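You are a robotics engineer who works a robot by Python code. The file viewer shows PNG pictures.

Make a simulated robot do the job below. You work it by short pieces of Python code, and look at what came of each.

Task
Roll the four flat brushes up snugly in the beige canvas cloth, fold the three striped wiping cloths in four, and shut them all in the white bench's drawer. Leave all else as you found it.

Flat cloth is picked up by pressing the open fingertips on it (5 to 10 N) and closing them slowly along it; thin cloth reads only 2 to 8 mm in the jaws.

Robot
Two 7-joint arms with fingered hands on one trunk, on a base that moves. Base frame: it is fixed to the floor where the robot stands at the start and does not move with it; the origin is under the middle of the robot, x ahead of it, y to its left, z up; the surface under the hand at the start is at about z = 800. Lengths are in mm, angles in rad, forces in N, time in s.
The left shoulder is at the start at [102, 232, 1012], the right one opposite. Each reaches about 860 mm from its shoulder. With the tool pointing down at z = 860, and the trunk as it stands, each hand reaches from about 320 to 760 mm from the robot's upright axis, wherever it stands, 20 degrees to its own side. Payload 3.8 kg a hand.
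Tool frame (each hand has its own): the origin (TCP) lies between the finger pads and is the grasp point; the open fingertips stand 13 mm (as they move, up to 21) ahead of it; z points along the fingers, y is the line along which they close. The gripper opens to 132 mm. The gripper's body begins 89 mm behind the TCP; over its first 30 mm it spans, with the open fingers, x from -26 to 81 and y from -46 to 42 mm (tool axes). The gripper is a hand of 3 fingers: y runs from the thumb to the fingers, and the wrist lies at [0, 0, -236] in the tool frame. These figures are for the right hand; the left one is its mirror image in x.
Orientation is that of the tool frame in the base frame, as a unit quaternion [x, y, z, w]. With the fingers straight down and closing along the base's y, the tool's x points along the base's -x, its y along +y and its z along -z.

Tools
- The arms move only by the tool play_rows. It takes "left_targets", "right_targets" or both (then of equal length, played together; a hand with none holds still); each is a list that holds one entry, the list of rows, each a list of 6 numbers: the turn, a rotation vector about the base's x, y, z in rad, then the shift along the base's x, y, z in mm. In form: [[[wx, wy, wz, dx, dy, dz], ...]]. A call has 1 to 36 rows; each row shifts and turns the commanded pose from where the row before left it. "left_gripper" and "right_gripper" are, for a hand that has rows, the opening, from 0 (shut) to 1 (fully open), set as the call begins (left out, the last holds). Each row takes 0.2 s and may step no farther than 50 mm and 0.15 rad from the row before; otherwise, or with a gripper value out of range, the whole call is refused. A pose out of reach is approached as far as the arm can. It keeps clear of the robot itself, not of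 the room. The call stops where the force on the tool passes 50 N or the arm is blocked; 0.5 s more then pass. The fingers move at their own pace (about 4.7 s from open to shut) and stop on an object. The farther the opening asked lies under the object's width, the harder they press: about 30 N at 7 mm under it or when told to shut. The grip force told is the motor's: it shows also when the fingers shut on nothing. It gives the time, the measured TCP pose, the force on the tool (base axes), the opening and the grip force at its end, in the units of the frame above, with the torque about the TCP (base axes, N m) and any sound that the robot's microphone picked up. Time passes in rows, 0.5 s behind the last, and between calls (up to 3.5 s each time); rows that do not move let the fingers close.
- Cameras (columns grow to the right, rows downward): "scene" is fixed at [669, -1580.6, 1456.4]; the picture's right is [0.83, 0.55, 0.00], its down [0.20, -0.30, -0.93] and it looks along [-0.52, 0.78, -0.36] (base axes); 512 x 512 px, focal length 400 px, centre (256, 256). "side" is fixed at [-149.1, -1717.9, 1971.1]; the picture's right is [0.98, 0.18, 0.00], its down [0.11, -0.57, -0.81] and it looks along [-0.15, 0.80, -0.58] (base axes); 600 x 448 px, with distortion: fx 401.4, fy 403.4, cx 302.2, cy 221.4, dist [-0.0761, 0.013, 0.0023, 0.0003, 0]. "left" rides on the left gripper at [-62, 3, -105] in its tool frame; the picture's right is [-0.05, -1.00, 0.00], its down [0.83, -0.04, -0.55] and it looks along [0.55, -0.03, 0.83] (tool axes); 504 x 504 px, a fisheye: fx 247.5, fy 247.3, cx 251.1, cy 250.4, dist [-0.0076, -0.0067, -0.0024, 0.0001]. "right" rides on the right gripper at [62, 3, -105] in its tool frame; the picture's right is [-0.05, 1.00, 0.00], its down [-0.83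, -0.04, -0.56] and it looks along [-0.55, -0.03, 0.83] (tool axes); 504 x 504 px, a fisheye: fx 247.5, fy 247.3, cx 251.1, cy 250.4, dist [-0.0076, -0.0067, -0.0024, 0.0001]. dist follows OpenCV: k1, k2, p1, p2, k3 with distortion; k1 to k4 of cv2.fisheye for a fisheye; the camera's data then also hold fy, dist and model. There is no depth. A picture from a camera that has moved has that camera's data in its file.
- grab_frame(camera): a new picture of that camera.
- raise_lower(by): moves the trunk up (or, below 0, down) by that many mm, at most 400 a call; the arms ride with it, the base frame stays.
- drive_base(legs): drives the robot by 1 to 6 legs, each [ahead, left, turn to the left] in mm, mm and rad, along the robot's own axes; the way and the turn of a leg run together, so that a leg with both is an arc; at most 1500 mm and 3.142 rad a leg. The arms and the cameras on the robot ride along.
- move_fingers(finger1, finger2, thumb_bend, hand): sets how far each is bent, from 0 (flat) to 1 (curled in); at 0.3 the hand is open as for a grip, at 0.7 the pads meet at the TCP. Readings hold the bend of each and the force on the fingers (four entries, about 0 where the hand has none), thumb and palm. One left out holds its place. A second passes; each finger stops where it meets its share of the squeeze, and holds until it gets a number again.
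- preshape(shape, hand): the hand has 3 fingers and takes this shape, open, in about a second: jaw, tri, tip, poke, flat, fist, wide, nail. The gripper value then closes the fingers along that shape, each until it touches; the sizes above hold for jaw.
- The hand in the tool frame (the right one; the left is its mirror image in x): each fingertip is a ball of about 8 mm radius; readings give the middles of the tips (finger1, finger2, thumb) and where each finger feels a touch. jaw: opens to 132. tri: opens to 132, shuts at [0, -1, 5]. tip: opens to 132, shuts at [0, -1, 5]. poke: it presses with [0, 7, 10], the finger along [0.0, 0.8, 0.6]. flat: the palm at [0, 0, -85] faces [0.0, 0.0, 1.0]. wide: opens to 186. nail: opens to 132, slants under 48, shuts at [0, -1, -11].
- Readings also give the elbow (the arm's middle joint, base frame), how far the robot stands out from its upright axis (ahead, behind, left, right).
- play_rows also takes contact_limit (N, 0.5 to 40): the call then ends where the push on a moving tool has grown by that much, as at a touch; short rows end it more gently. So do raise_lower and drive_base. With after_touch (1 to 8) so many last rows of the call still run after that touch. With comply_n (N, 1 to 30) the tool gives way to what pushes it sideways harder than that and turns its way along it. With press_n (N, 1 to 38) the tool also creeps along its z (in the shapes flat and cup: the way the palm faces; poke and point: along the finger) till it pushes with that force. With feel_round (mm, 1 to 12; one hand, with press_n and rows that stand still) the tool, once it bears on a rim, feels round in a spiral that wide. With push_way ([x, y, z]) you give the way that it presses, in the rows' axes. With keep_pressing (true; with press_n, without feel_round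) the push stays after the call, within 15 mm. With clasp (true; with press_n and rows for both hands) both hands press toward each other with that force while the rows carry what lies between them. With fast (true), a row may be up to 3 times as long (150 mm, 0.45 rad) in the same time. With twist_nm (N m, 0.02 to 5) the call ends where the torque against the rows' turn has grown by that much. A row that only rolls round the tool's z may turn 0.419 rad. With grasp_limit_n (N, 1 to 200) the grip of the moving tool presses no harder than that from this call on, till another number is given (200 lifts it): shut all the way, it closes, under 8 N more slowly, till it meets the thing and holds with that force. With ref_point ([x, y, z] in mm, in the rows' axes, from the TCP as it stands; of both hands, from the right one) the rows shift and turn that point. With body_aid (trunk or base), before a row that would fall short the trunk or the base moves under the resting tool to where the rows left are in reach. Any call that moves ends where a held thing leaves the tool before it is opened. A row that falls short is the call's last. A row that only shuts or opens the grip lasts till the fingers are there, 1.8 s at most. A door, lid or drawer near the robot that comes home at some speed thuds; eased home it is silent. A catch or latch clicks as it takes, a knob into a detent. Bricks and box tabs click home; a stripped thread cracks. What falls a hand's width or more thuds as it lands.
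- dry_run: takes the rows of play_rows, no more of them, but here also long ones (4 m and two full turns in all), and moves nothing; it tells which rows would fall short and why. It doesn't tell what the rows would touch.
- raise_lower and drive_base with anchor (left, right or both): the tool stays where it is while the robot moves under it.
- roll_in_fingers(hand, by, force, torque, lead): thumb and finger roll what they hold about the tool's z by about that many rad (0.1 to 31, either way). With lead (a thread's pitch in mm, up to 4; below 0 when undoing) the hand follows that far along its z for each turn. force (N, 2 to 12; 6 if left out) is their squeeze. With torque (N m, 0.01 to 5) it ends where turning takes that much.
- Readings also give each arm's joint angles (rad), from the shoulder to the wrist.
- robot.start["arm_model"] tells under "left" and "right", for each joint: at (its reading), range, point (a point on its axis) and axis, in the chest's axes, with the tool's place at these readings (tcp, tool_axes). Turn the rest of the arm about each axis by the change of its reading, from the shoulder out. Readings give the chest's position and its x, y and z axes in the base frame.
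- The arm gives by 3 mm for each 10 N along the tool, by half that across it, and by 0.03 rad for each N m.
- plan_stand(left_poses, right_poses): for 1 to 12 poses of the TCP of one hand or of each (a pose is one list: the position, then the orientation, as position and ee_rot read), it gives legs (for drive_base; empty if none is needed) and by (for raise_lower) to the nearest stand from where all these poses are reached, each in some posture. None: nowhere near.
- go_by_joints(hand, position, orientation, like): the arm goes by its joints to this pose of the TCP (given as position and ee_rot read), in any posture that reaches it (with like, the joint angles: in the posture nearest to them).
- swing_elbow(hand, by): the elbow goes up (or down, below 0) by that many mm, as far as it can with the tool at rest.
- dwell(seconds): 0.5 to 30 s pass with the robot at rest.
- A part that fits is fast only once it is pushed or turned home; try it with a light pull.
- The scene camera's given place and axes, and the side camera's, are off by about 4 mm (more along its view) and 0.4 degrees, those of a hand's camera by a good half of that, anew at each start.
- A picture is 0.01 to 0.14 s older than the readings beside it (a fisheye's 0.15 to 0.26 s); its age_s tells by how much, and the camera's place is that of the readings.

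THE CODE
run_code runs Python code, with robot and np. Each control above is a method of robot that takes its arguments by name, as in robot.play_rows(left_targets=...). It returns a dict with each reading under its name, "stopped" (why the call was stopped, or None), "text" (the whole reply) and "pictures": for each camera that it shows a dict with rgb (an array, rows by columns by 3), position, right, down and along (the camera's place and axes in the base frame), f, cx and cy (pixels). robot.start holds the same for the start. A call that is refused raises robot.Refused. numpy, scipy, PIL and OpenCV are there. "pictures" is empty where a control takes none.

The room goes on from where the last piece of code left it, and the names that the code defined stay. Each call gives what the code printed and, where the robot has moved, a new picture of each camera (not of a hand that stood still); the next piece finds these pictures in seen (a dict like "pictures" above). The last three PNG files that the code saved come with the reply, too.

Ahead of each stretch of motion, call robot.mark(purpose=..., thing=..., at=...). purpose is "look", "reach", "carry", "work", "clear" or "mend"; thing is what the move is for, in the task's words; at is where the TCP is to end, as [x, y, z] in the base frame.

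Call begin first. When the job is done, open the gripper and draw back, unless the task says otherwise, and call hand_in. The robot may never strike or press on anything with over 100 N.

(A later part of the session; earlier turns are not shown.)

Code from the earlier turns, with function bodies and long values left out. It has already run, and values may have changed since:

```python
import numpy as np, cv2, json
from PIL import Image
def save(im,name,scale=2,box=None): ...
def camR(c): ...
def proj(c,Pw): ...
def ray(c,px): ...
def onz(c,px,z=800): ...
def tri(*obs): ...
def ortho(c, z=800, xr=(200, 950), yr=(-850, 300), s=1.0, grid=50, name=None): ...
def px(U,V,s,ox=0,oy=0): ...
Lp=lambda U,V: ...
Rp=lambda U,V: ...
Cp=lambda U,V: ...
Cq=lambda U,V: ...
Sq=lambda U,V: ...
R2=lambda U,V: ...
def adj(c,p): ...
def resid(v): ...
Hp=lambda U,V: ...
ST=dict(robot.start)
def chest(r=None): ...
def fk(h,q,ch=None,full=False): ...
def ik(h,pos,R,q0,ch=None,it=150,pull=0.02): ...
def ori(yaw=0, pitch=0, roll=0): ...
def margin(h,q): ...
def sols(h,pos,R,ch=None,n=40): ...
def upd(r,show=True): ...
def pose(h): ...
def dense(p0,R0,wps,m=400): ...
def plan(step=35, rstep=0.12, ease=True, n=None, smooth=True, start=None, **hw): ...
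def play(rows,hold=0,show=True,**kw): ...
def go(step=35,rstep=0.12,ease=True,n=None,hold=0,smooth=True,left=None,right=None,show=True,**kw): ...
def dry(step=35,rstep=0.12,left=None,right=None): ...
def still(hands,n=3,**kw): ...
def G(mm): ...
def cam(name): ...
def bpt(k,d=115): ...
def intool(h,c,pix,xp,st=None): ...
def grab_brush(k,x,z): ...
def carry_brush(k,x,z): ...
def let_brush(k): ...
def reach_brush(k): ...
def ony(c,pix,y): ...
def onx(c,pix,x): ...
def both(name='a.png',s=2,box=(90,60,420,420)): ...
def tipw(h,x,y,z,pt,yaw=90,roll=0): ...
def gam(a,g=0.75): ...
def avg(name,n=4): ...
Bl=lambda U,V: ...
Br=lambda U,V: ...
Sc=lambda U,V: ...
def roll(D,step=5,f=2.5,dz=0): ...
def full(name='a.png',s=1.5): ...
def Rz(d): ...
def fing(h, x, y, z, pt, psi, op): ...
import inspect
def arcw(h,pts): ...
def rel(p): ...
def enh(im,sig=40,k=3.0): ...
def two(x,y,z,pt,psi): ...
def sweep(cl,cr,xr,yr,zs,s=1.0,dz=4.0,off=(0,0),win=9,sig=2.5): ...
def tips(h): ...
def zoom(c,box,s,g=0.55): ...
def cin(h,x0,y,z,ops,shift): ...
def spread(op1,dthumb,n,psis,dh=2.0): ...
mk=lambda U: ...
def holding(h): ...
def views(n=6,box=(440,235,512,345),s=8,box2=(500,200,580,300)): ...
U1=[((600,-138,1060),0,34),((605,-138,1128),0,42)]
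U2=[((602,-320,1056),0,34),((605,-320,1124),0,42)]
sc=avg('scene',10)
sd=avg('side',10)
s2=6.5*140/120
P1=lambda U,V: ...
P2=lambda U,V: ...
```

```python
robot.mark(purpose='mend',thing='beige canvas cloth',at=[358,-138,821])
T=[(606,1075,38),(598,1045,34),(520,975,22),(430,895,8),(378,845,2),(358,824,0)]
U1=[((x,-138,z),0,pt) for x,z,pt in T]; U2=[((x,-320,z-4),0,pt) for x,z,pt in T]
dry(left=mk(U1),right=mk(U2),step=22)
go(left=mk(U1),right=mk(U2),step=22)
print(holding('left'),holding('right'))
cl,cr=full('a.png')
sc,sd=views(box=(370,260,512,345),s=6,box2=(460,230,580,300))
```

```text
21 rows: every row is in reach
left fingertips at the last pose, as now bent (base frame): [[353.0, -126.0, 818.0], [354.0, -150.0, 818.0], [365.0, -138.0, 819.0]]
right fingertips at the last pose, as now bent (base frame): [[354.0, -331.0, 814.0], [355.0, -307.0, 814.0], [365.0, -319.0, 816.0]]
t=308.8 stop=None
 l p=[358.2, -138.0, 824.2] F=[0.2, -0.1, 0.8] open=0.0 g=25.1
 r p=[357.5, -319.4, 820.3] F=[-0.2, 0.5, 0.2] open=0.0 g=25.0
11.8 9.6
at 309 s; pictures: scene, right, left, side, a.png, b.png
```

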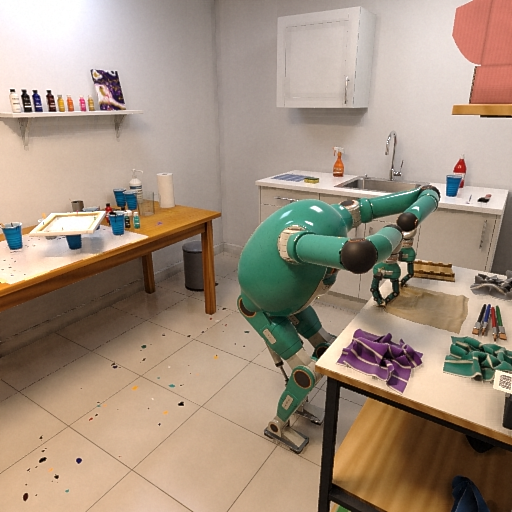

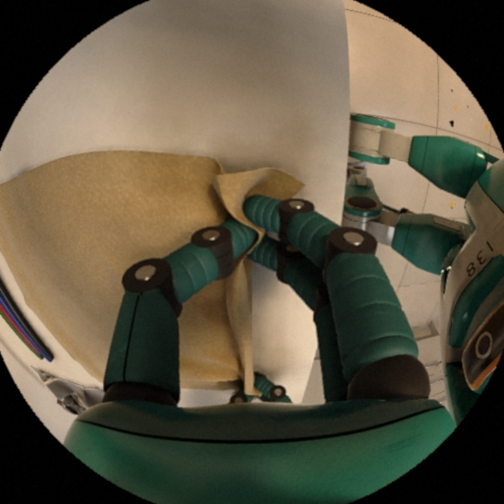

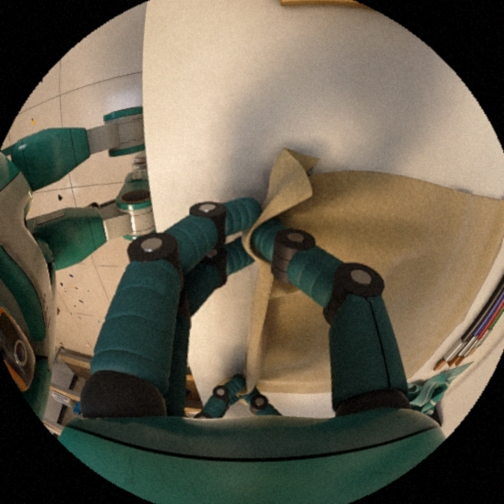

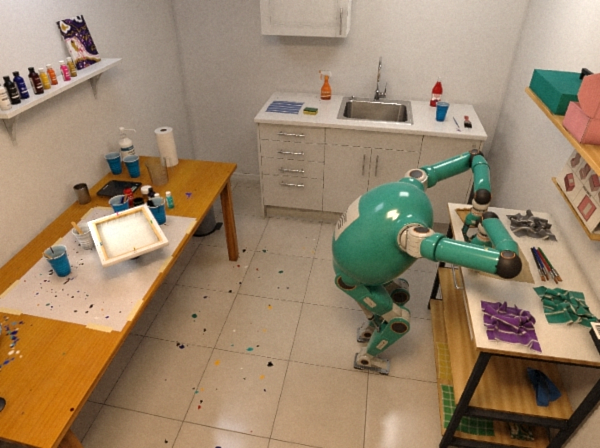

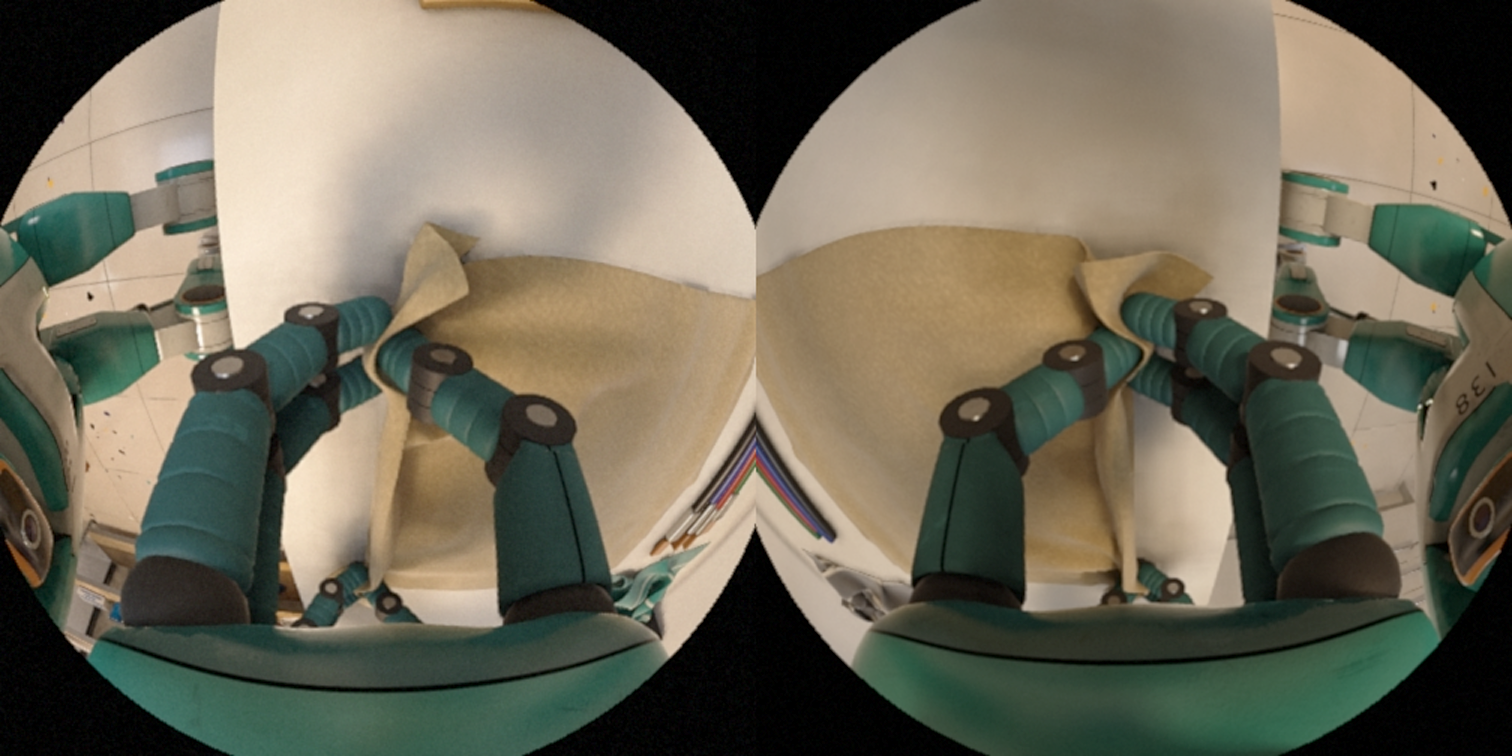

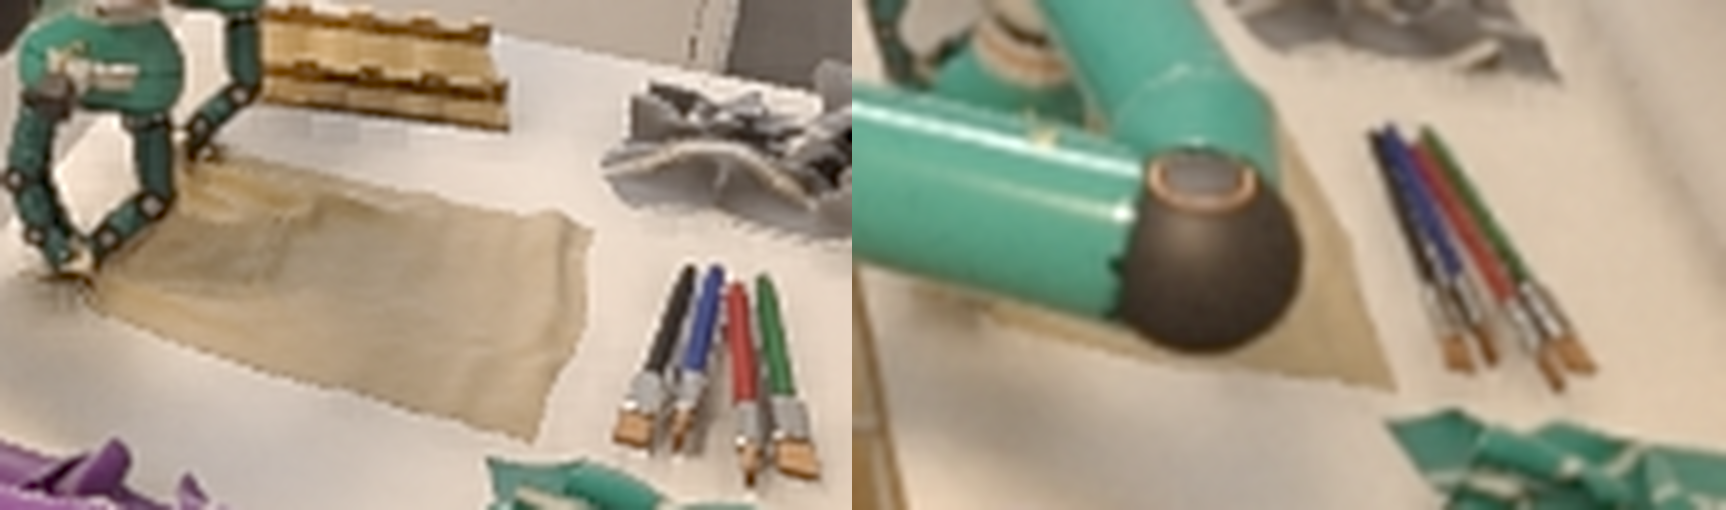

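```python
still(['left','right'],3,press_n=2.5)
robot.mark(purpose='clear',thing='beige canvas cloth',at=[340,-138,822])
pl,pr=pose('left')[0],pose('right')[0]
go(left=[(pl+[-17,0,0.5],ori(90,1))],right=[(pr+[-17,0,0.5],ori(90,1))],n=7,ease=False,left_gripper=G(36),right_gripper=G(36))
robot.mark(purpose='reach',thing='black flat brush',at=[560,-260,900])
go(left=[(pl+[-17,0,30],ori(90,0)),(np.array([385,-70,905.]),ori(90,0))],right=[(pr+[-17,0,30],ori(90,0)),(np.array([520,-262,905.]),ori(90,3))],step=30)
cl,cr=full('a.png')
a=ortho(cl,808,(280,740),(-410,-60),s=1.9,grid=25); b=ortho(cr,804,(280,740),(-410,-60),s=1.9,grid=25)
Image.fromarray(gam(np.hstack([a,b]))).save('c.png')
sc,sd=views(box=(370,260,512,345),s=6,box2=(460,230,580,300))
```

```text
t=309.6 stop=None
 l p=[358.1, -138.1, 823.0] F=[-0.1, -0.1, 0.4] open=0.0 g=25.1
 r p=[357.6, -319.4, 819.2] F=[0.0, 0.6, 1.6] open=0.0 g=25.0
t=311.5 stop=None
 l p=[341.0, -137.8, 823.2] F=[-0.3, -0.3, 0.4] open=36.2 g=0.0
 r p=[340.6, -319.7, 818.7] F=[-0.2, 0.3, 0.0] open=37.2 g=0.0
t=314.0 stop=None
 l p=[385.5, -69.6, 905.6] F=[-0.4, 0.0, 0.6] open=36.2 g=0.0
 r p=[520.5, -261.9, 904.1] F=[-0.3, 0.4, -0.3] open=37.2 g=0.0
at 314 s; pictures: scene, right, left, side, a.png, c.png, b.png
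```

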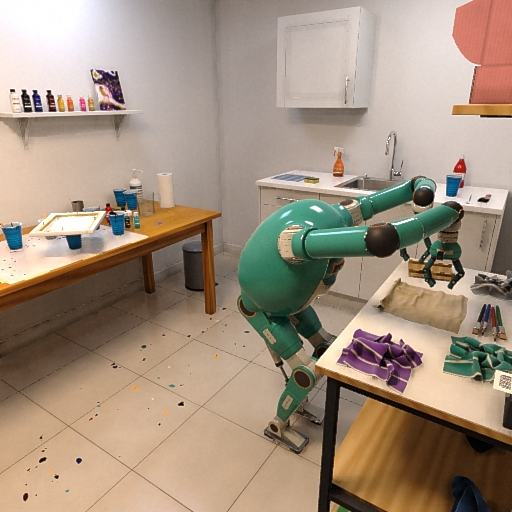

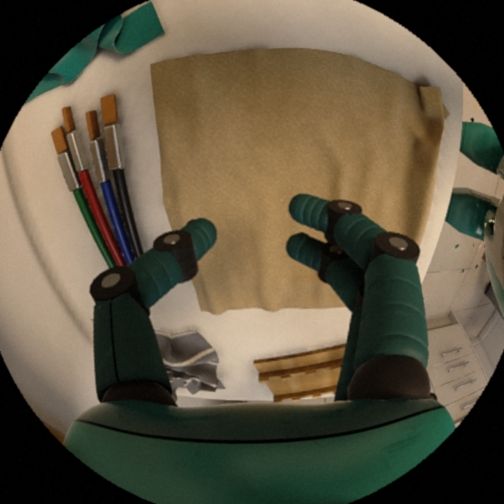

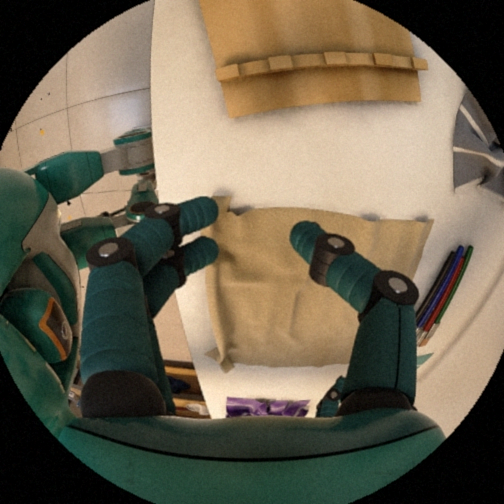

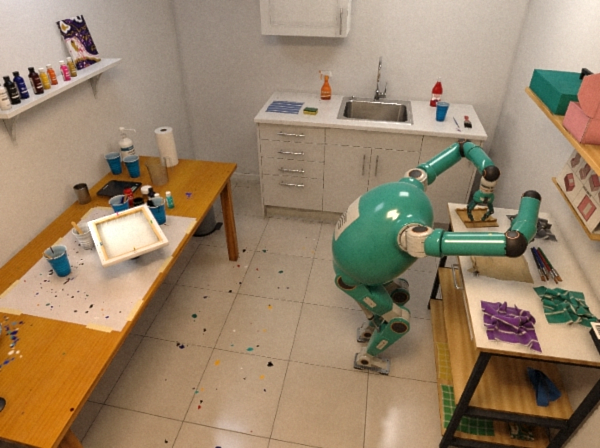

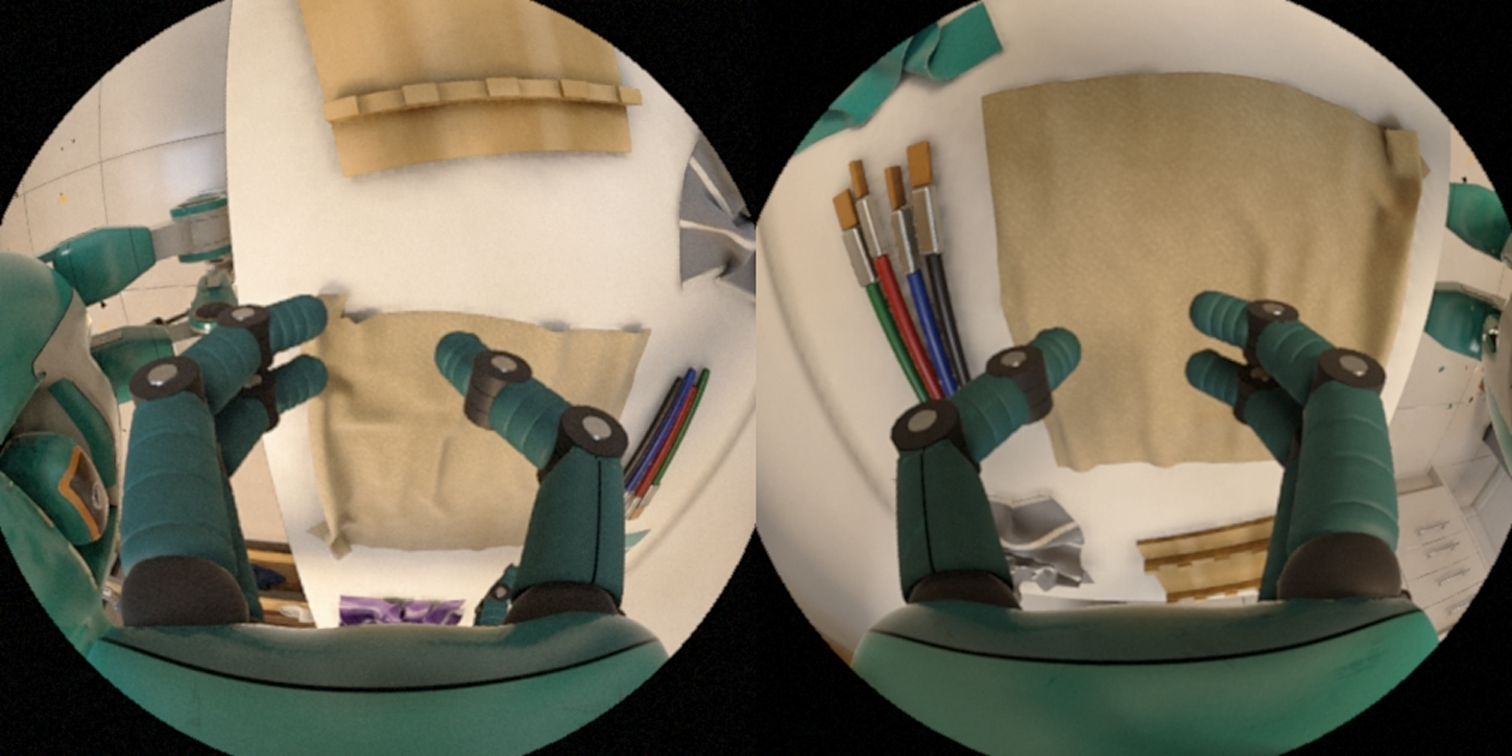

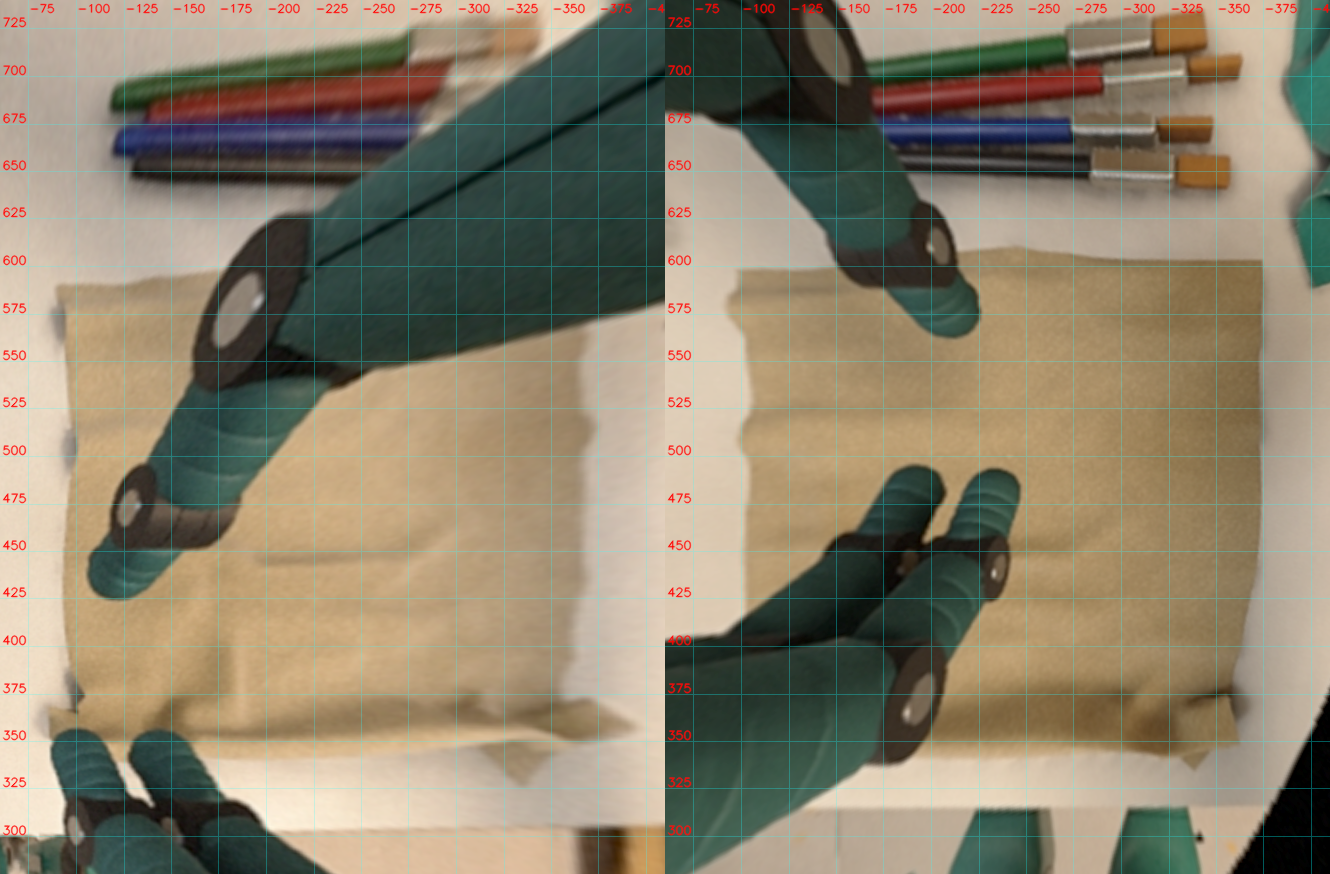

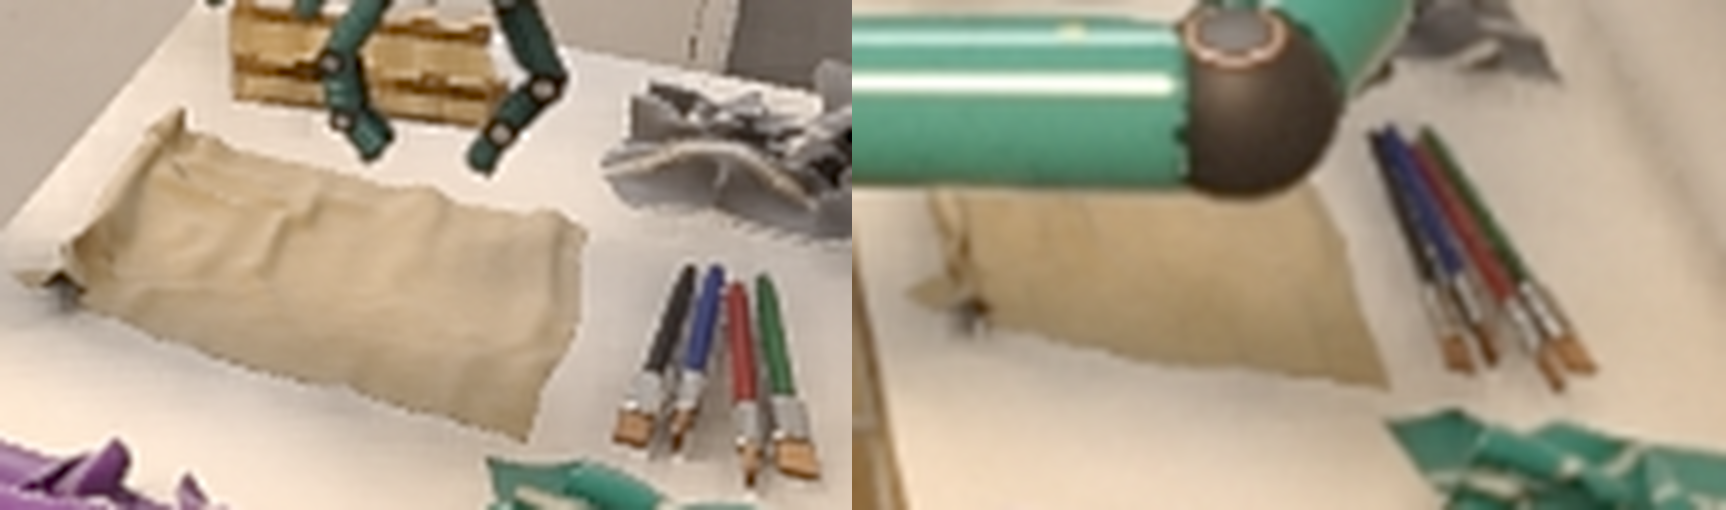

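```python
for x,pt in[(650,0),(668,0),(668,3),(690,3),(690,6),(706,6),(706,9),(706,12)]:
    rows=plan(35,0.12,right=[(np.array([x,-245,816.]),ori(90,pt))]); r=robot.dry_run(right_targets=[rows['right'].round(4).tolist()]); print(x,pt,r['text'][:110].replace('\n',' '))
robot.mark(purpose='reach',thing='black flat brush',at=[644,-243,816])
go(right=[(np.array([643,-243,850.]),ori(90,1))],step=30,right_gripper=G(16))
cr=avg('right',4)
Image.fromarray(gam(ortho(cr,807,(590,740),(-380,-100),s=4.5,grid=10))).save('c.png')
```

```text
650 0 every row is in reach right fingertips at the last pose, as now bent (base frame): [[623.0, -257.0, 812.0], [6
668 0 every row is in reach right fingertips at the last pose, as now bent (base frame): [[641.0, -257.0, 812.0], [6
668 3 every row is in reach right fingertips at the last pose, as now bent (base frame): [[641.0, -257.0, 810.0], [6
690 3 right hand would fall short: row 7 (row 7: the arm is stretched; short by 8.0 mm and 0.0 rad; no clear posture
690 6 every row is in reach right fingertips at the last pose, as now bent (base frame): [[663.0, -257.0, 809.0], [6
706 6 right hand would fall short: row 8 (row 8: the arm is stretched; short by 13.0 mm and 0.0 rad; no clear postur
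706 9 every row is in reach right fingertips at the last pose, as now bent (base frame): [[680.0, -257.0, 808.0], [6
706 12 every row is in reach right fingertips at the last pose, as now bent (base frame): [[680.0, -257.0, 806.0], [6
t=315.8 stop=None
 l p=[385.5, -70.0, 905.5] F=[-0.3, -0.2, 0.5] open=36.2 g=0.0
 r p=[642.6, -243.2, 850.8] F=[-0.3, 0.3, 0.0] open=16.8 g=0.0
at 316 s; pictures: scene, right, side, c.png
```

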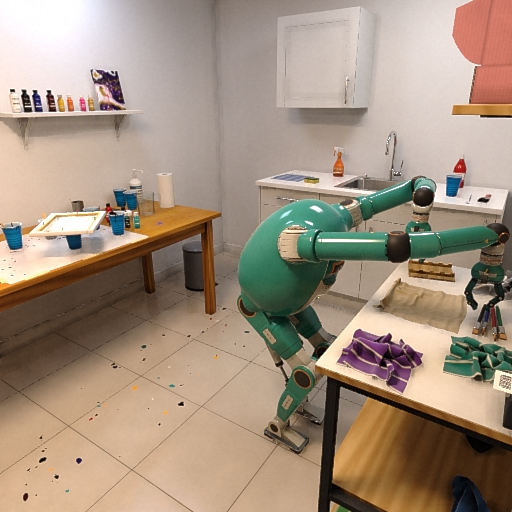

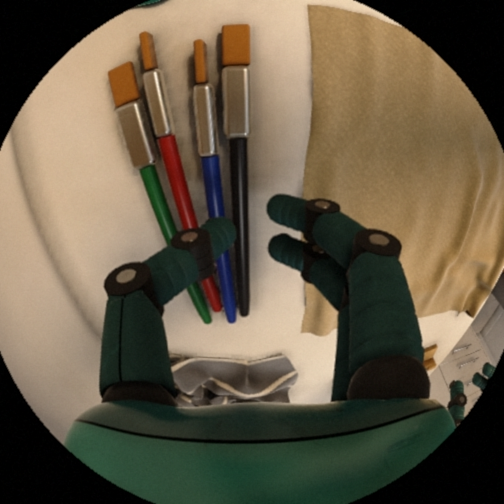

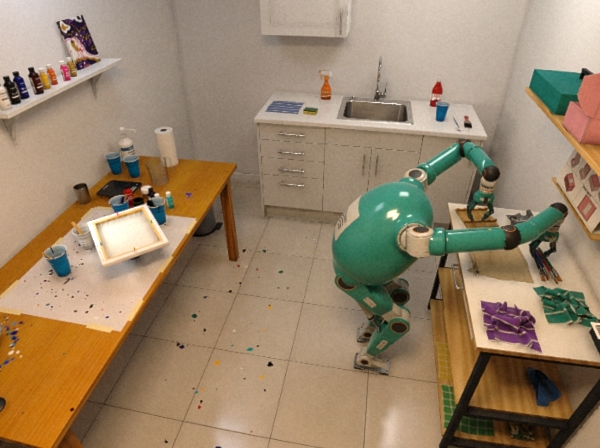

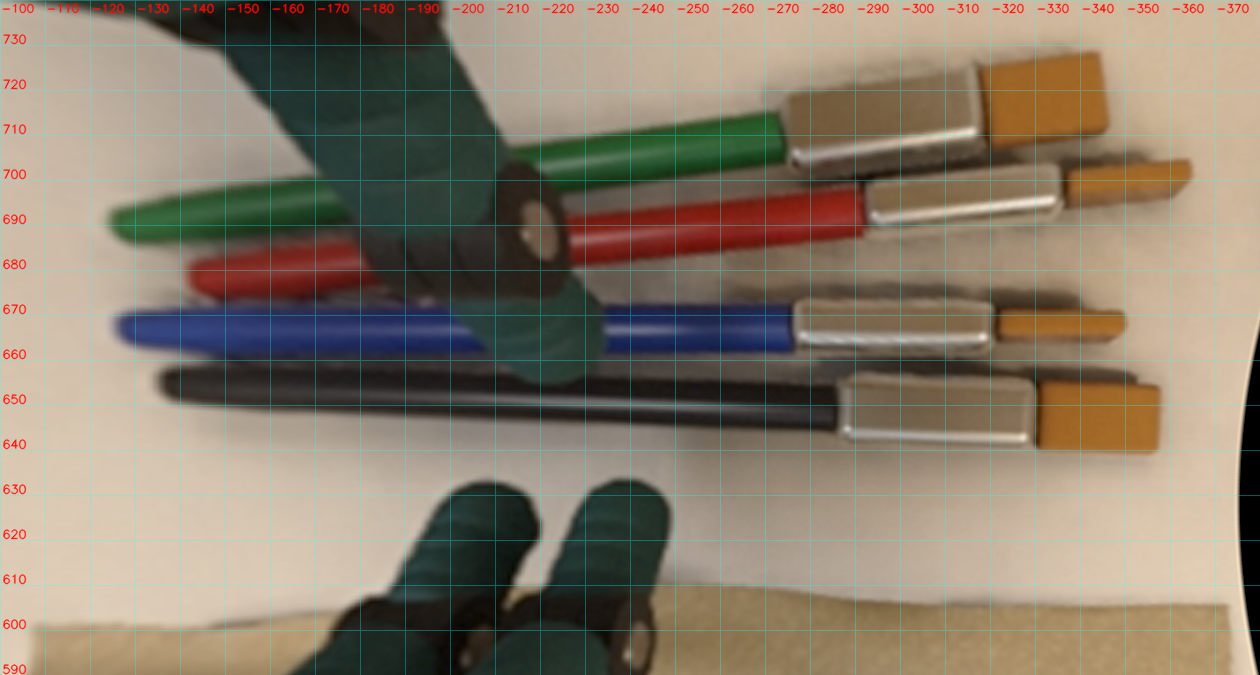

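```python
R1=ori(90,1)
go(right=[(np.array([642,-246,824.]),R1)],step=14)
go(right=[(np.array([634,-246,816.5]),R1)],n=5,ease=False,contact_limit=5)
still('right',3,press_n=3)
print(tips('right').round(1).tolist())
still('right',3,press_n=3,right_gripper=0,grasp_limit_n=8)
print(ST['right_fingertips'],ST['right_finger forces'])
cr=cam('right'); save(cr,'a.png',2)
```

```text
t=317.0 stop=None
 l p=[385.4, -69.9, 905.4] F=[-0.2, 0.4, 0.1] open=36.2 g=0.0
 r p=[642.6, -245.7, 824.6] F=[-0.8, 0.7, 1.1] open=16.8 g=0.1
t=318.6 stop=None
 l p=[385.5, -70.1, 905.5] F=[-0.3, 0.3, 0.5] open=36.2 g=0.1
 r p=[634.0, -245.9, 816.7] F=[0.3, 0.2, 1.6] open=16.7 g=0.1
t=319.5 stop=None
 l p=[385.4, -70.0, 905.5] F=[-0.4, 0.5, 0.5] open=36.2 g=0.1
 r p=[633.7, -245.9, 816.4] F=[0.1, 0.2, 2.4] open=17.3 g=0.0
[[617.7, -257.6, 811.5], [617.3, -234.6, 811.2], [651.2, -245.7, 812.7]]
t=321.1 stop=None
 l p=[385.3, -70.0, 905.6] F=[-0.3, 0.2, 0.4] open=36.2 g=0.1
 r p=[633.0, -246.0, 816.4] F=[-0.6, 0.2, 3.1] open=7.3 g=8.3
[[11.7, 11.2, 4.4], [-12.6, 12.3, 4.6], [0.0, -10.6, 3.6]] [2.9, 5.1, 0.0, 0.0, 6.5, 0.0]
at 321 s; pictures: scene, right, side, a.png
```

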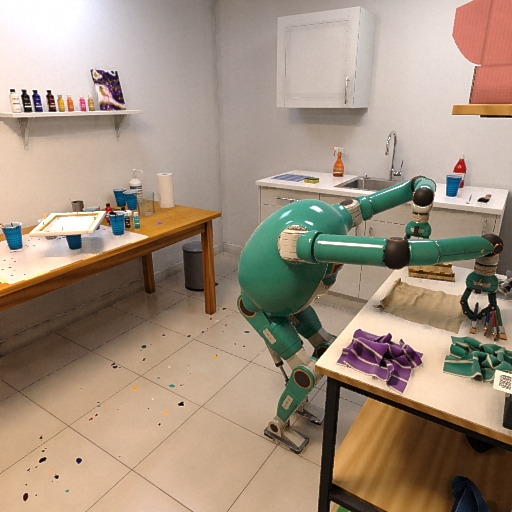

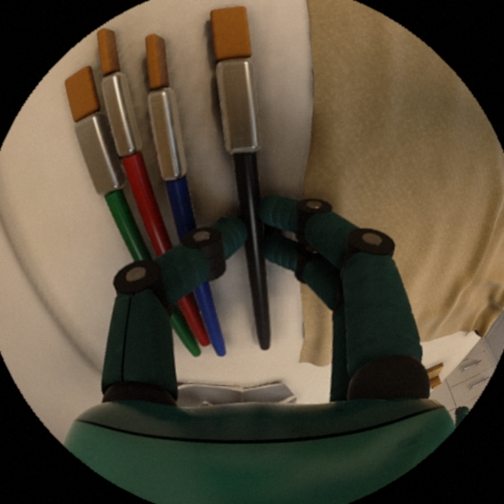

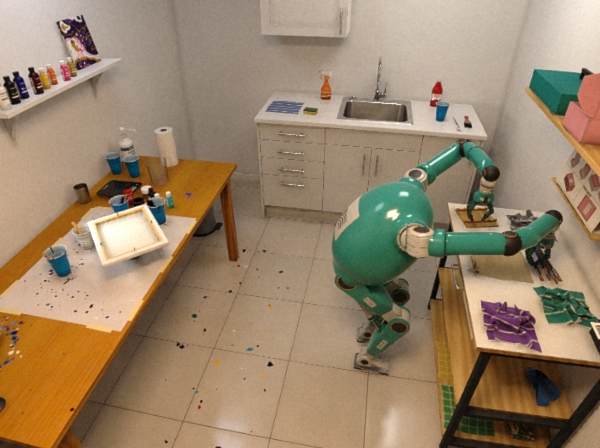

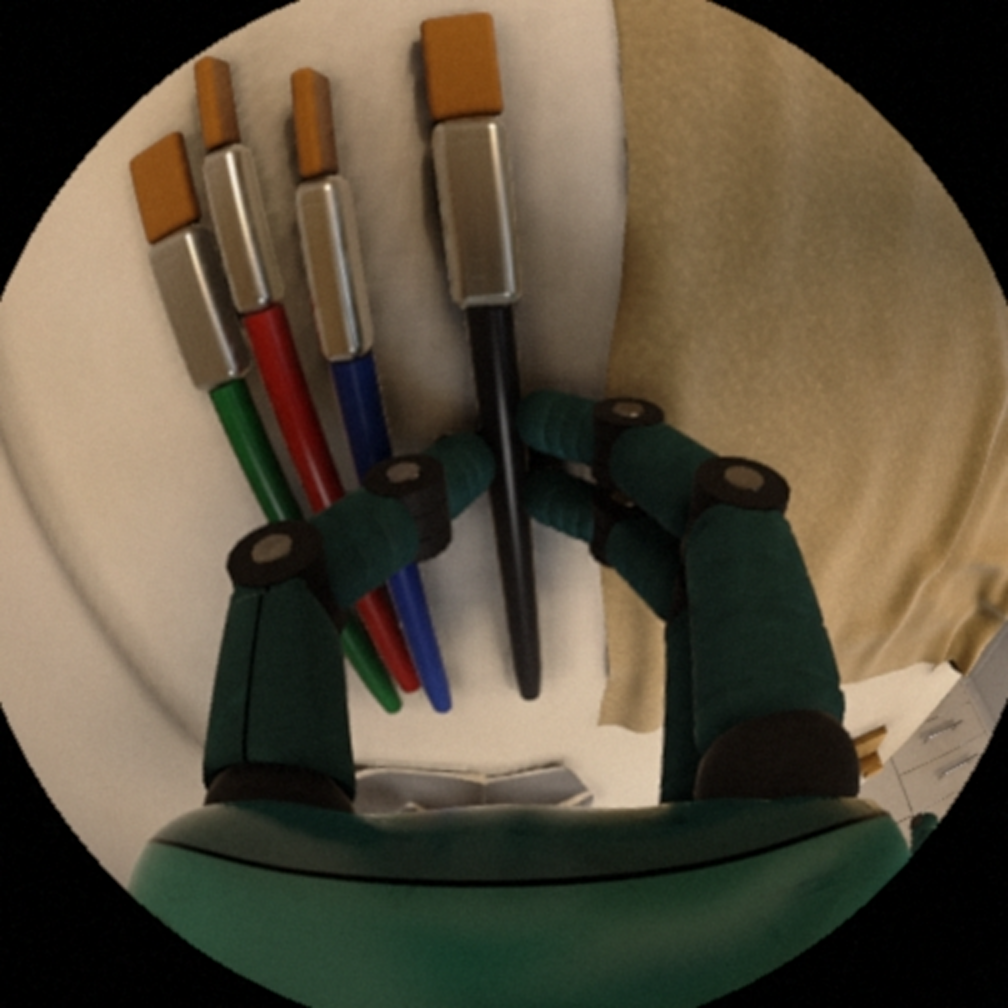

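```python
def place(name,x,z,y=-234.5):
    robot.mark(purpose='carry',thing=name+' flat brush',at=[x,y,z])
    p,R=pose('right')
    go(right=[(p+[-3,0,18],R),(np.array([(p[0]+x)/2,(p[1]+y)/2,850]),ori(90,1)),(np.array([x+4,y,836]),ori(90,0)),(np.array([x,y,z]),ori(90,0))],step=20,show=False)
    print('placed',ST['stopped'],ST['right_opening'],ST['right_force'])
    if ST['stopped']: raise RuntimeError('stopped')
    still('right',2,right_gripper=G(16),show=False)
def pick(name,xthumb,y,psi,pt,slide=9):
    R=Rz(psi)@ori(90,pt); d=Rz(psi)@np.array([1.,0,0])
    off=R@np.array([0,-16.6,4]); offf=R@np.array([0,16.6,5])
    p=np.array([xthumb,y,0])-off*[1,1,0]; zt=811.6-offf[2]
    robot.mark(purpose='reach',thing=name+' flat brush',at=(p-d*slide+[0,0,zt]).round().tolist())
    p0=pose('right')[0]
    go(right=[(p0+[2,0,18],ori(90,0)),((p0+p)*[.5,.5,0]+[0,0,856],ori(90,pt/2)),(p+[0,0,842],R),(p+[0,0,max(824,zt+5)],R)],step=24,show=False)
    go(right=[(p-d*slide+[0,0,zt+0.3],R)],n=4,ease=False,contact_limit=5,show=False)
    still('right',2,press_n=3,show=False); print(tips('right').round(1).tolist())
    still('right',3,press_n=3,right_gripper=0,grasp_limit_n=8)
    print(ST['right_fingertips'],ST['right_finger forces'])
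place('black',488,819)
pick('blue',678,-238,0,1)
cr=cam('right'); save(cr,'a.png',2)
```

```text
placed stopped in row 4 (right hand): the held thing left the tool; the commanded pose is now the measured one 0.0 [-0.2, 0.4, -0.4]
Traceback (most recent call last):
  File "code103", line 19, in <module>
    place('black',488,819)
    ~~~~~^^^^^^^^^^^^^^^^^
  File "code103", line 6, in place
    if ST['stopped']: raise RuntimeError('stopped')
                      ^^^^^^^^^^^^^^^^^^^^^^^^^^^^^
RuntimeError: stopped
at 322 s; pictures: scene, right, side
```

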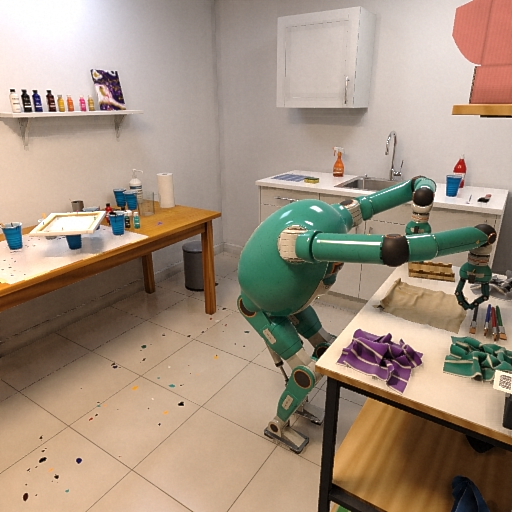

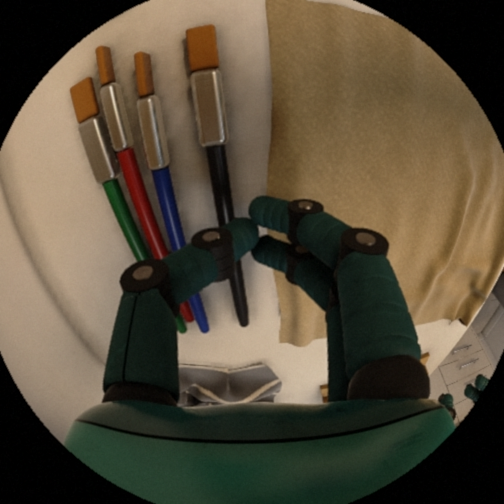

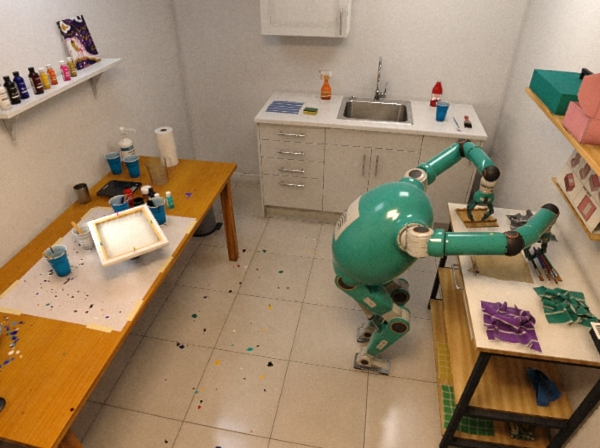

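```python
print(pose('right')[0])
robot.mark(purpose='mend',thing='black flat brush',at=[634,-246,806])
r=upd(robot.preshape(shape='nail',hand='right'))
print(ST['right_fingertips'],ST['right_opening'])
go(right=[(np.array([634,-246,838.]),ori(90,0))],n=6,right_gripper=G(20))
still('right',1,right_gripper=G(20))
print(ST['right_fingertips'],ST['right_opening'],ST['right_bend'])
cr=avg('right',3); save(cr,'a.png',2)
Image.fromarray(gam(ortho(cr,807,(590,740),(-380,-100),s=4.5,grid=10))).save('c.png')
```

```text
[ 609.8 -244.6  842.8]
t=323.0 stop=None
 l p=[385.5, -70.0, 905.5] F=[-0.3, 0.3, 0.1] open=36.2 g=0.1
 r p=[609.8, -244.6, 842.9] F=[-0.3, 0.3, 0.0] open=131.9 g=0.0
[[11.2, 69.6, 6.5], [-12.1, 67.2, 7.9], [0.0, -70.9, 5.5]] 131.9
t=324.7 stop=None
 l p=[385.5, -69.9, 905.4] F=[-0.6, 0.4, 0.2] open=36.2 g=0.1
 r p=[634.3, -245.5, 838.1] F=[-0.5, 0.4, 0.2] open=43.2 g=0.0
t=325.8 stop=None
 l p=[385.5, -70.0, 905.5] F=[-0.7, 0.4, 0.2] open=36.2 g=0.0
 r p=[634.3, -245.6, 838.3] F=[-0.4, 0.3, 0.2] open=21.1 g=0.1
[[11.2, 18.3, -11.4], [-11.9, 16.4, -10.4], [-0.2, -20.0, -13.5]] 21.1 [0.7, 0.7, 0.52]
at 326 s; pictures: scene, right, side, a.png, c.png
```

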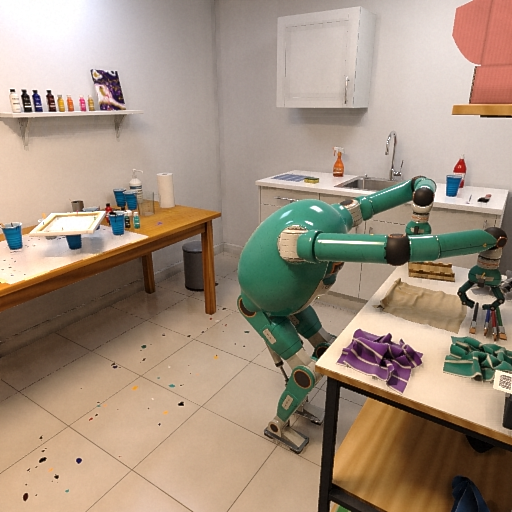

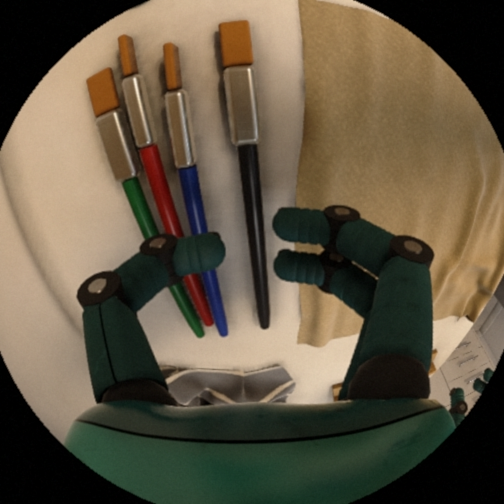

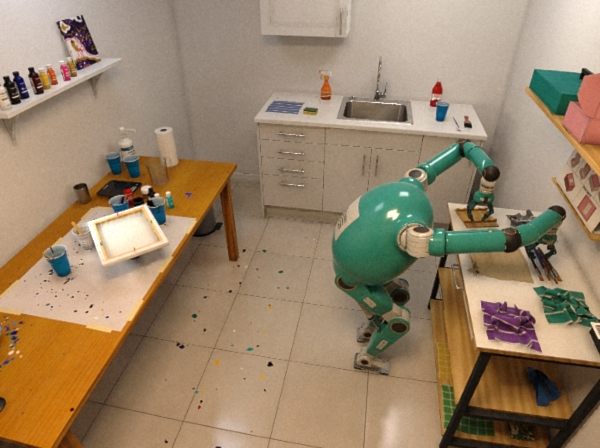

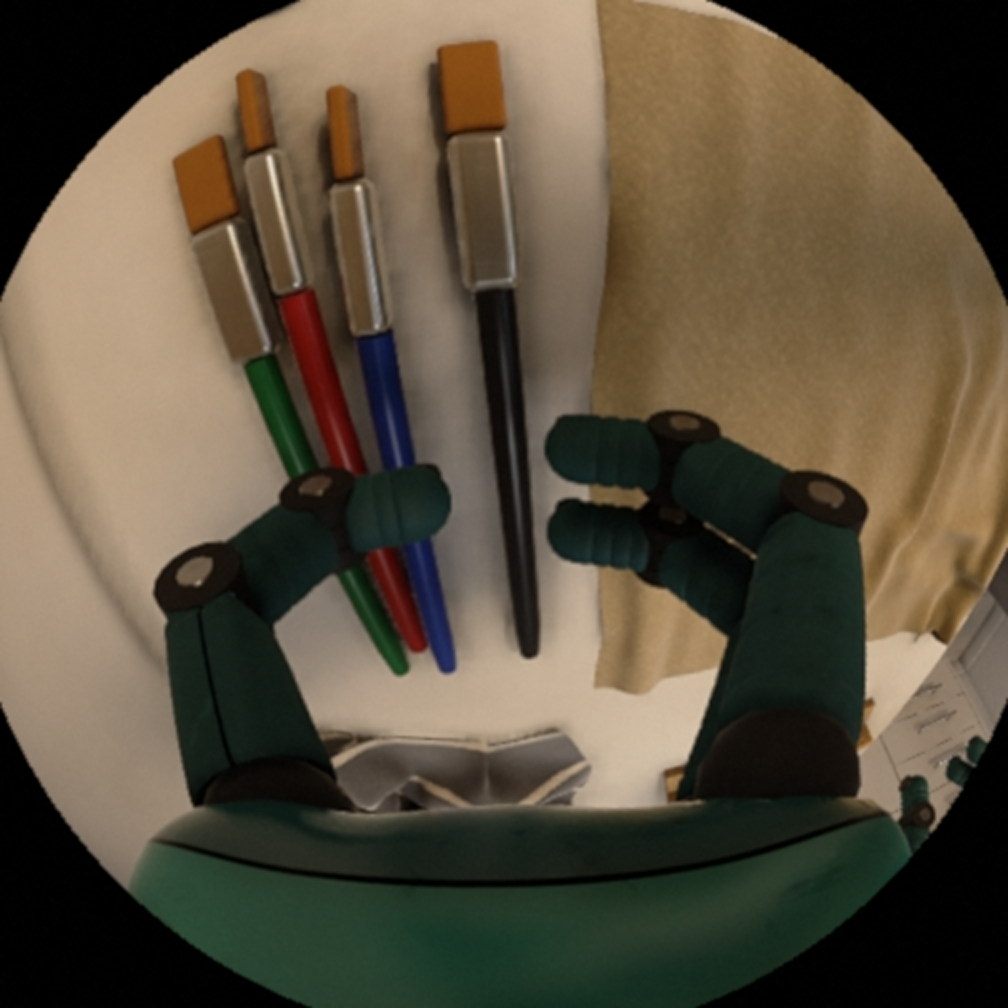

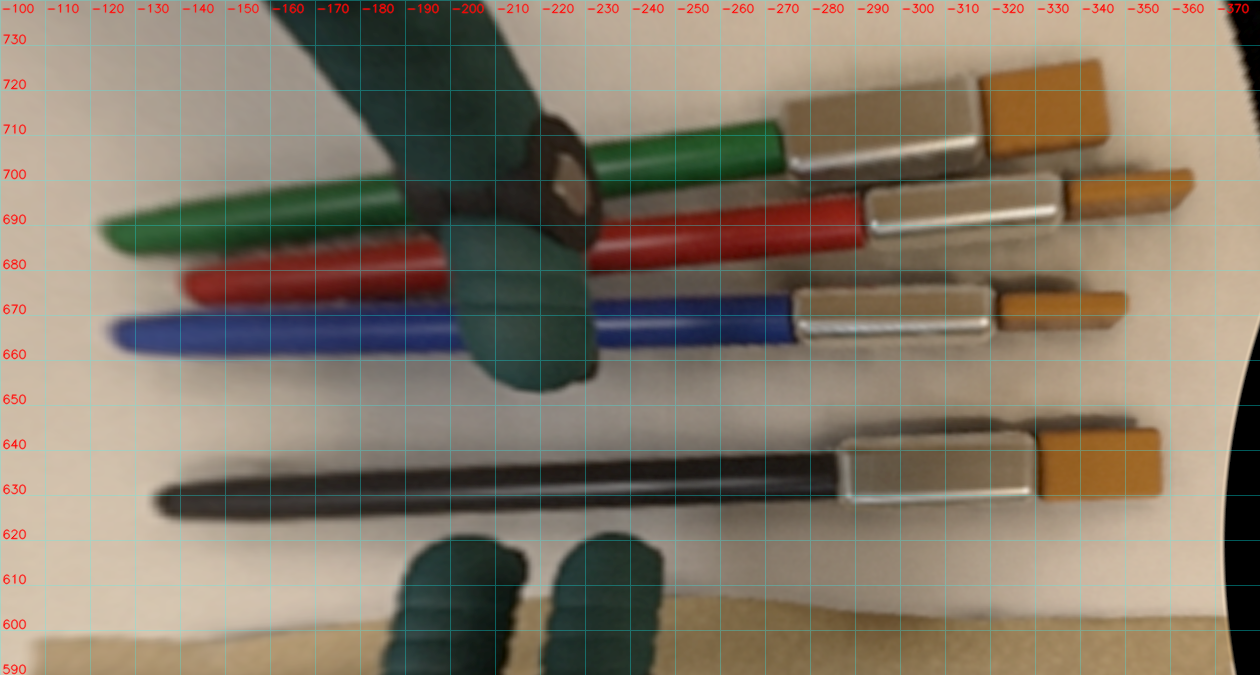

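```python
def nailpick(x,y,psi):
    R=Rz(psi)@ori(90,0)
    go(right=[(np.array([x,y,812.]),R),(np.array([x,y,803.5]),R)],step=14,right_gripper=G(18),show=False)
    still('right',4,press_n=3); print(tips('right').round(1).tolist(),ST['right_finger forces'])
    still('right',3,press_n=3,right_gripper=0,grasp_limit_n=5)
    print(ST['right_fingertips'],ST['right_finger forces'],ST.get('right_touch'))
    p=pose('right')[0]
    go(right=[(p+[0,0,24],R)],n=3,ease=False)
    print(ST['right_fingertips'],ST['right_finger forces'],ST.get('right_touch'))
nailpick(630.5,-247,2)
cr=cam('right'); save(cr,'a.png',2)
```

```text
t=328.2 stop=None
 l p=[385.2, -70.0, 905.6] F=[-0.5, 0.2, 0.2] open=36.2 g=0.1
 r p=[630.6, -246.8, 806.7] F=[-0.8, 0.3, 3.1] open=18.0 g=0.1
[[612.6, -260.0, 816.0], [613.7, -235.5, 817.0], [648.7, -245.6, 818.2]] [0.0, 0.0, 0.0, 0.1, 3.0, 0.0]
t=330.1 stop=None
 l p=[385.3, -70.0, 905.6] F=[-0.5, 0.3, 0.1] open=36.2 g=0.1
 r p=[629.9, -247.3, 808.1] F=[-1.0, 0.6, 2.6] open=0.7 g=5.2
[[12.7, 6.8, -11.6], [-12.3, 4.4, -12.1], [-0.2, -7.4, -14.1]] [0.8, 0.8, 0.0, 0.0, 1.4, 0.0] [[10.2, -0.2, -5.2], [-12.9, -2.0, -5.1], [4.8, -3.2, -6.1]]
t=331.0 stop=stopped in row 3 (right hand): the held thing left the tool; the commanded pose is now the measured one
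 l p=[385.6, -69.9, 905.5] F=[-0.6, 0.3, 0.3] open=36.2 g=0.0
 r p=[630.6, -246.9, 823.3] F=[-0.5, 0.3, -0.1] open=0.0 g=5.3
[[11.7, 4.2, -11.9], [-11.4, 3.9, -11.9], [-0.3, -6.5, -14.0]] [0.1, 0.0, 0.0, 0.0, 0.1, 0.1] [[10.2, -0.2, -5.2], [-12.9, -2.0, -5.1], [4.8, -3.2, -6.1]]
at 331 s; pictures: scene, right, side, a.png
```

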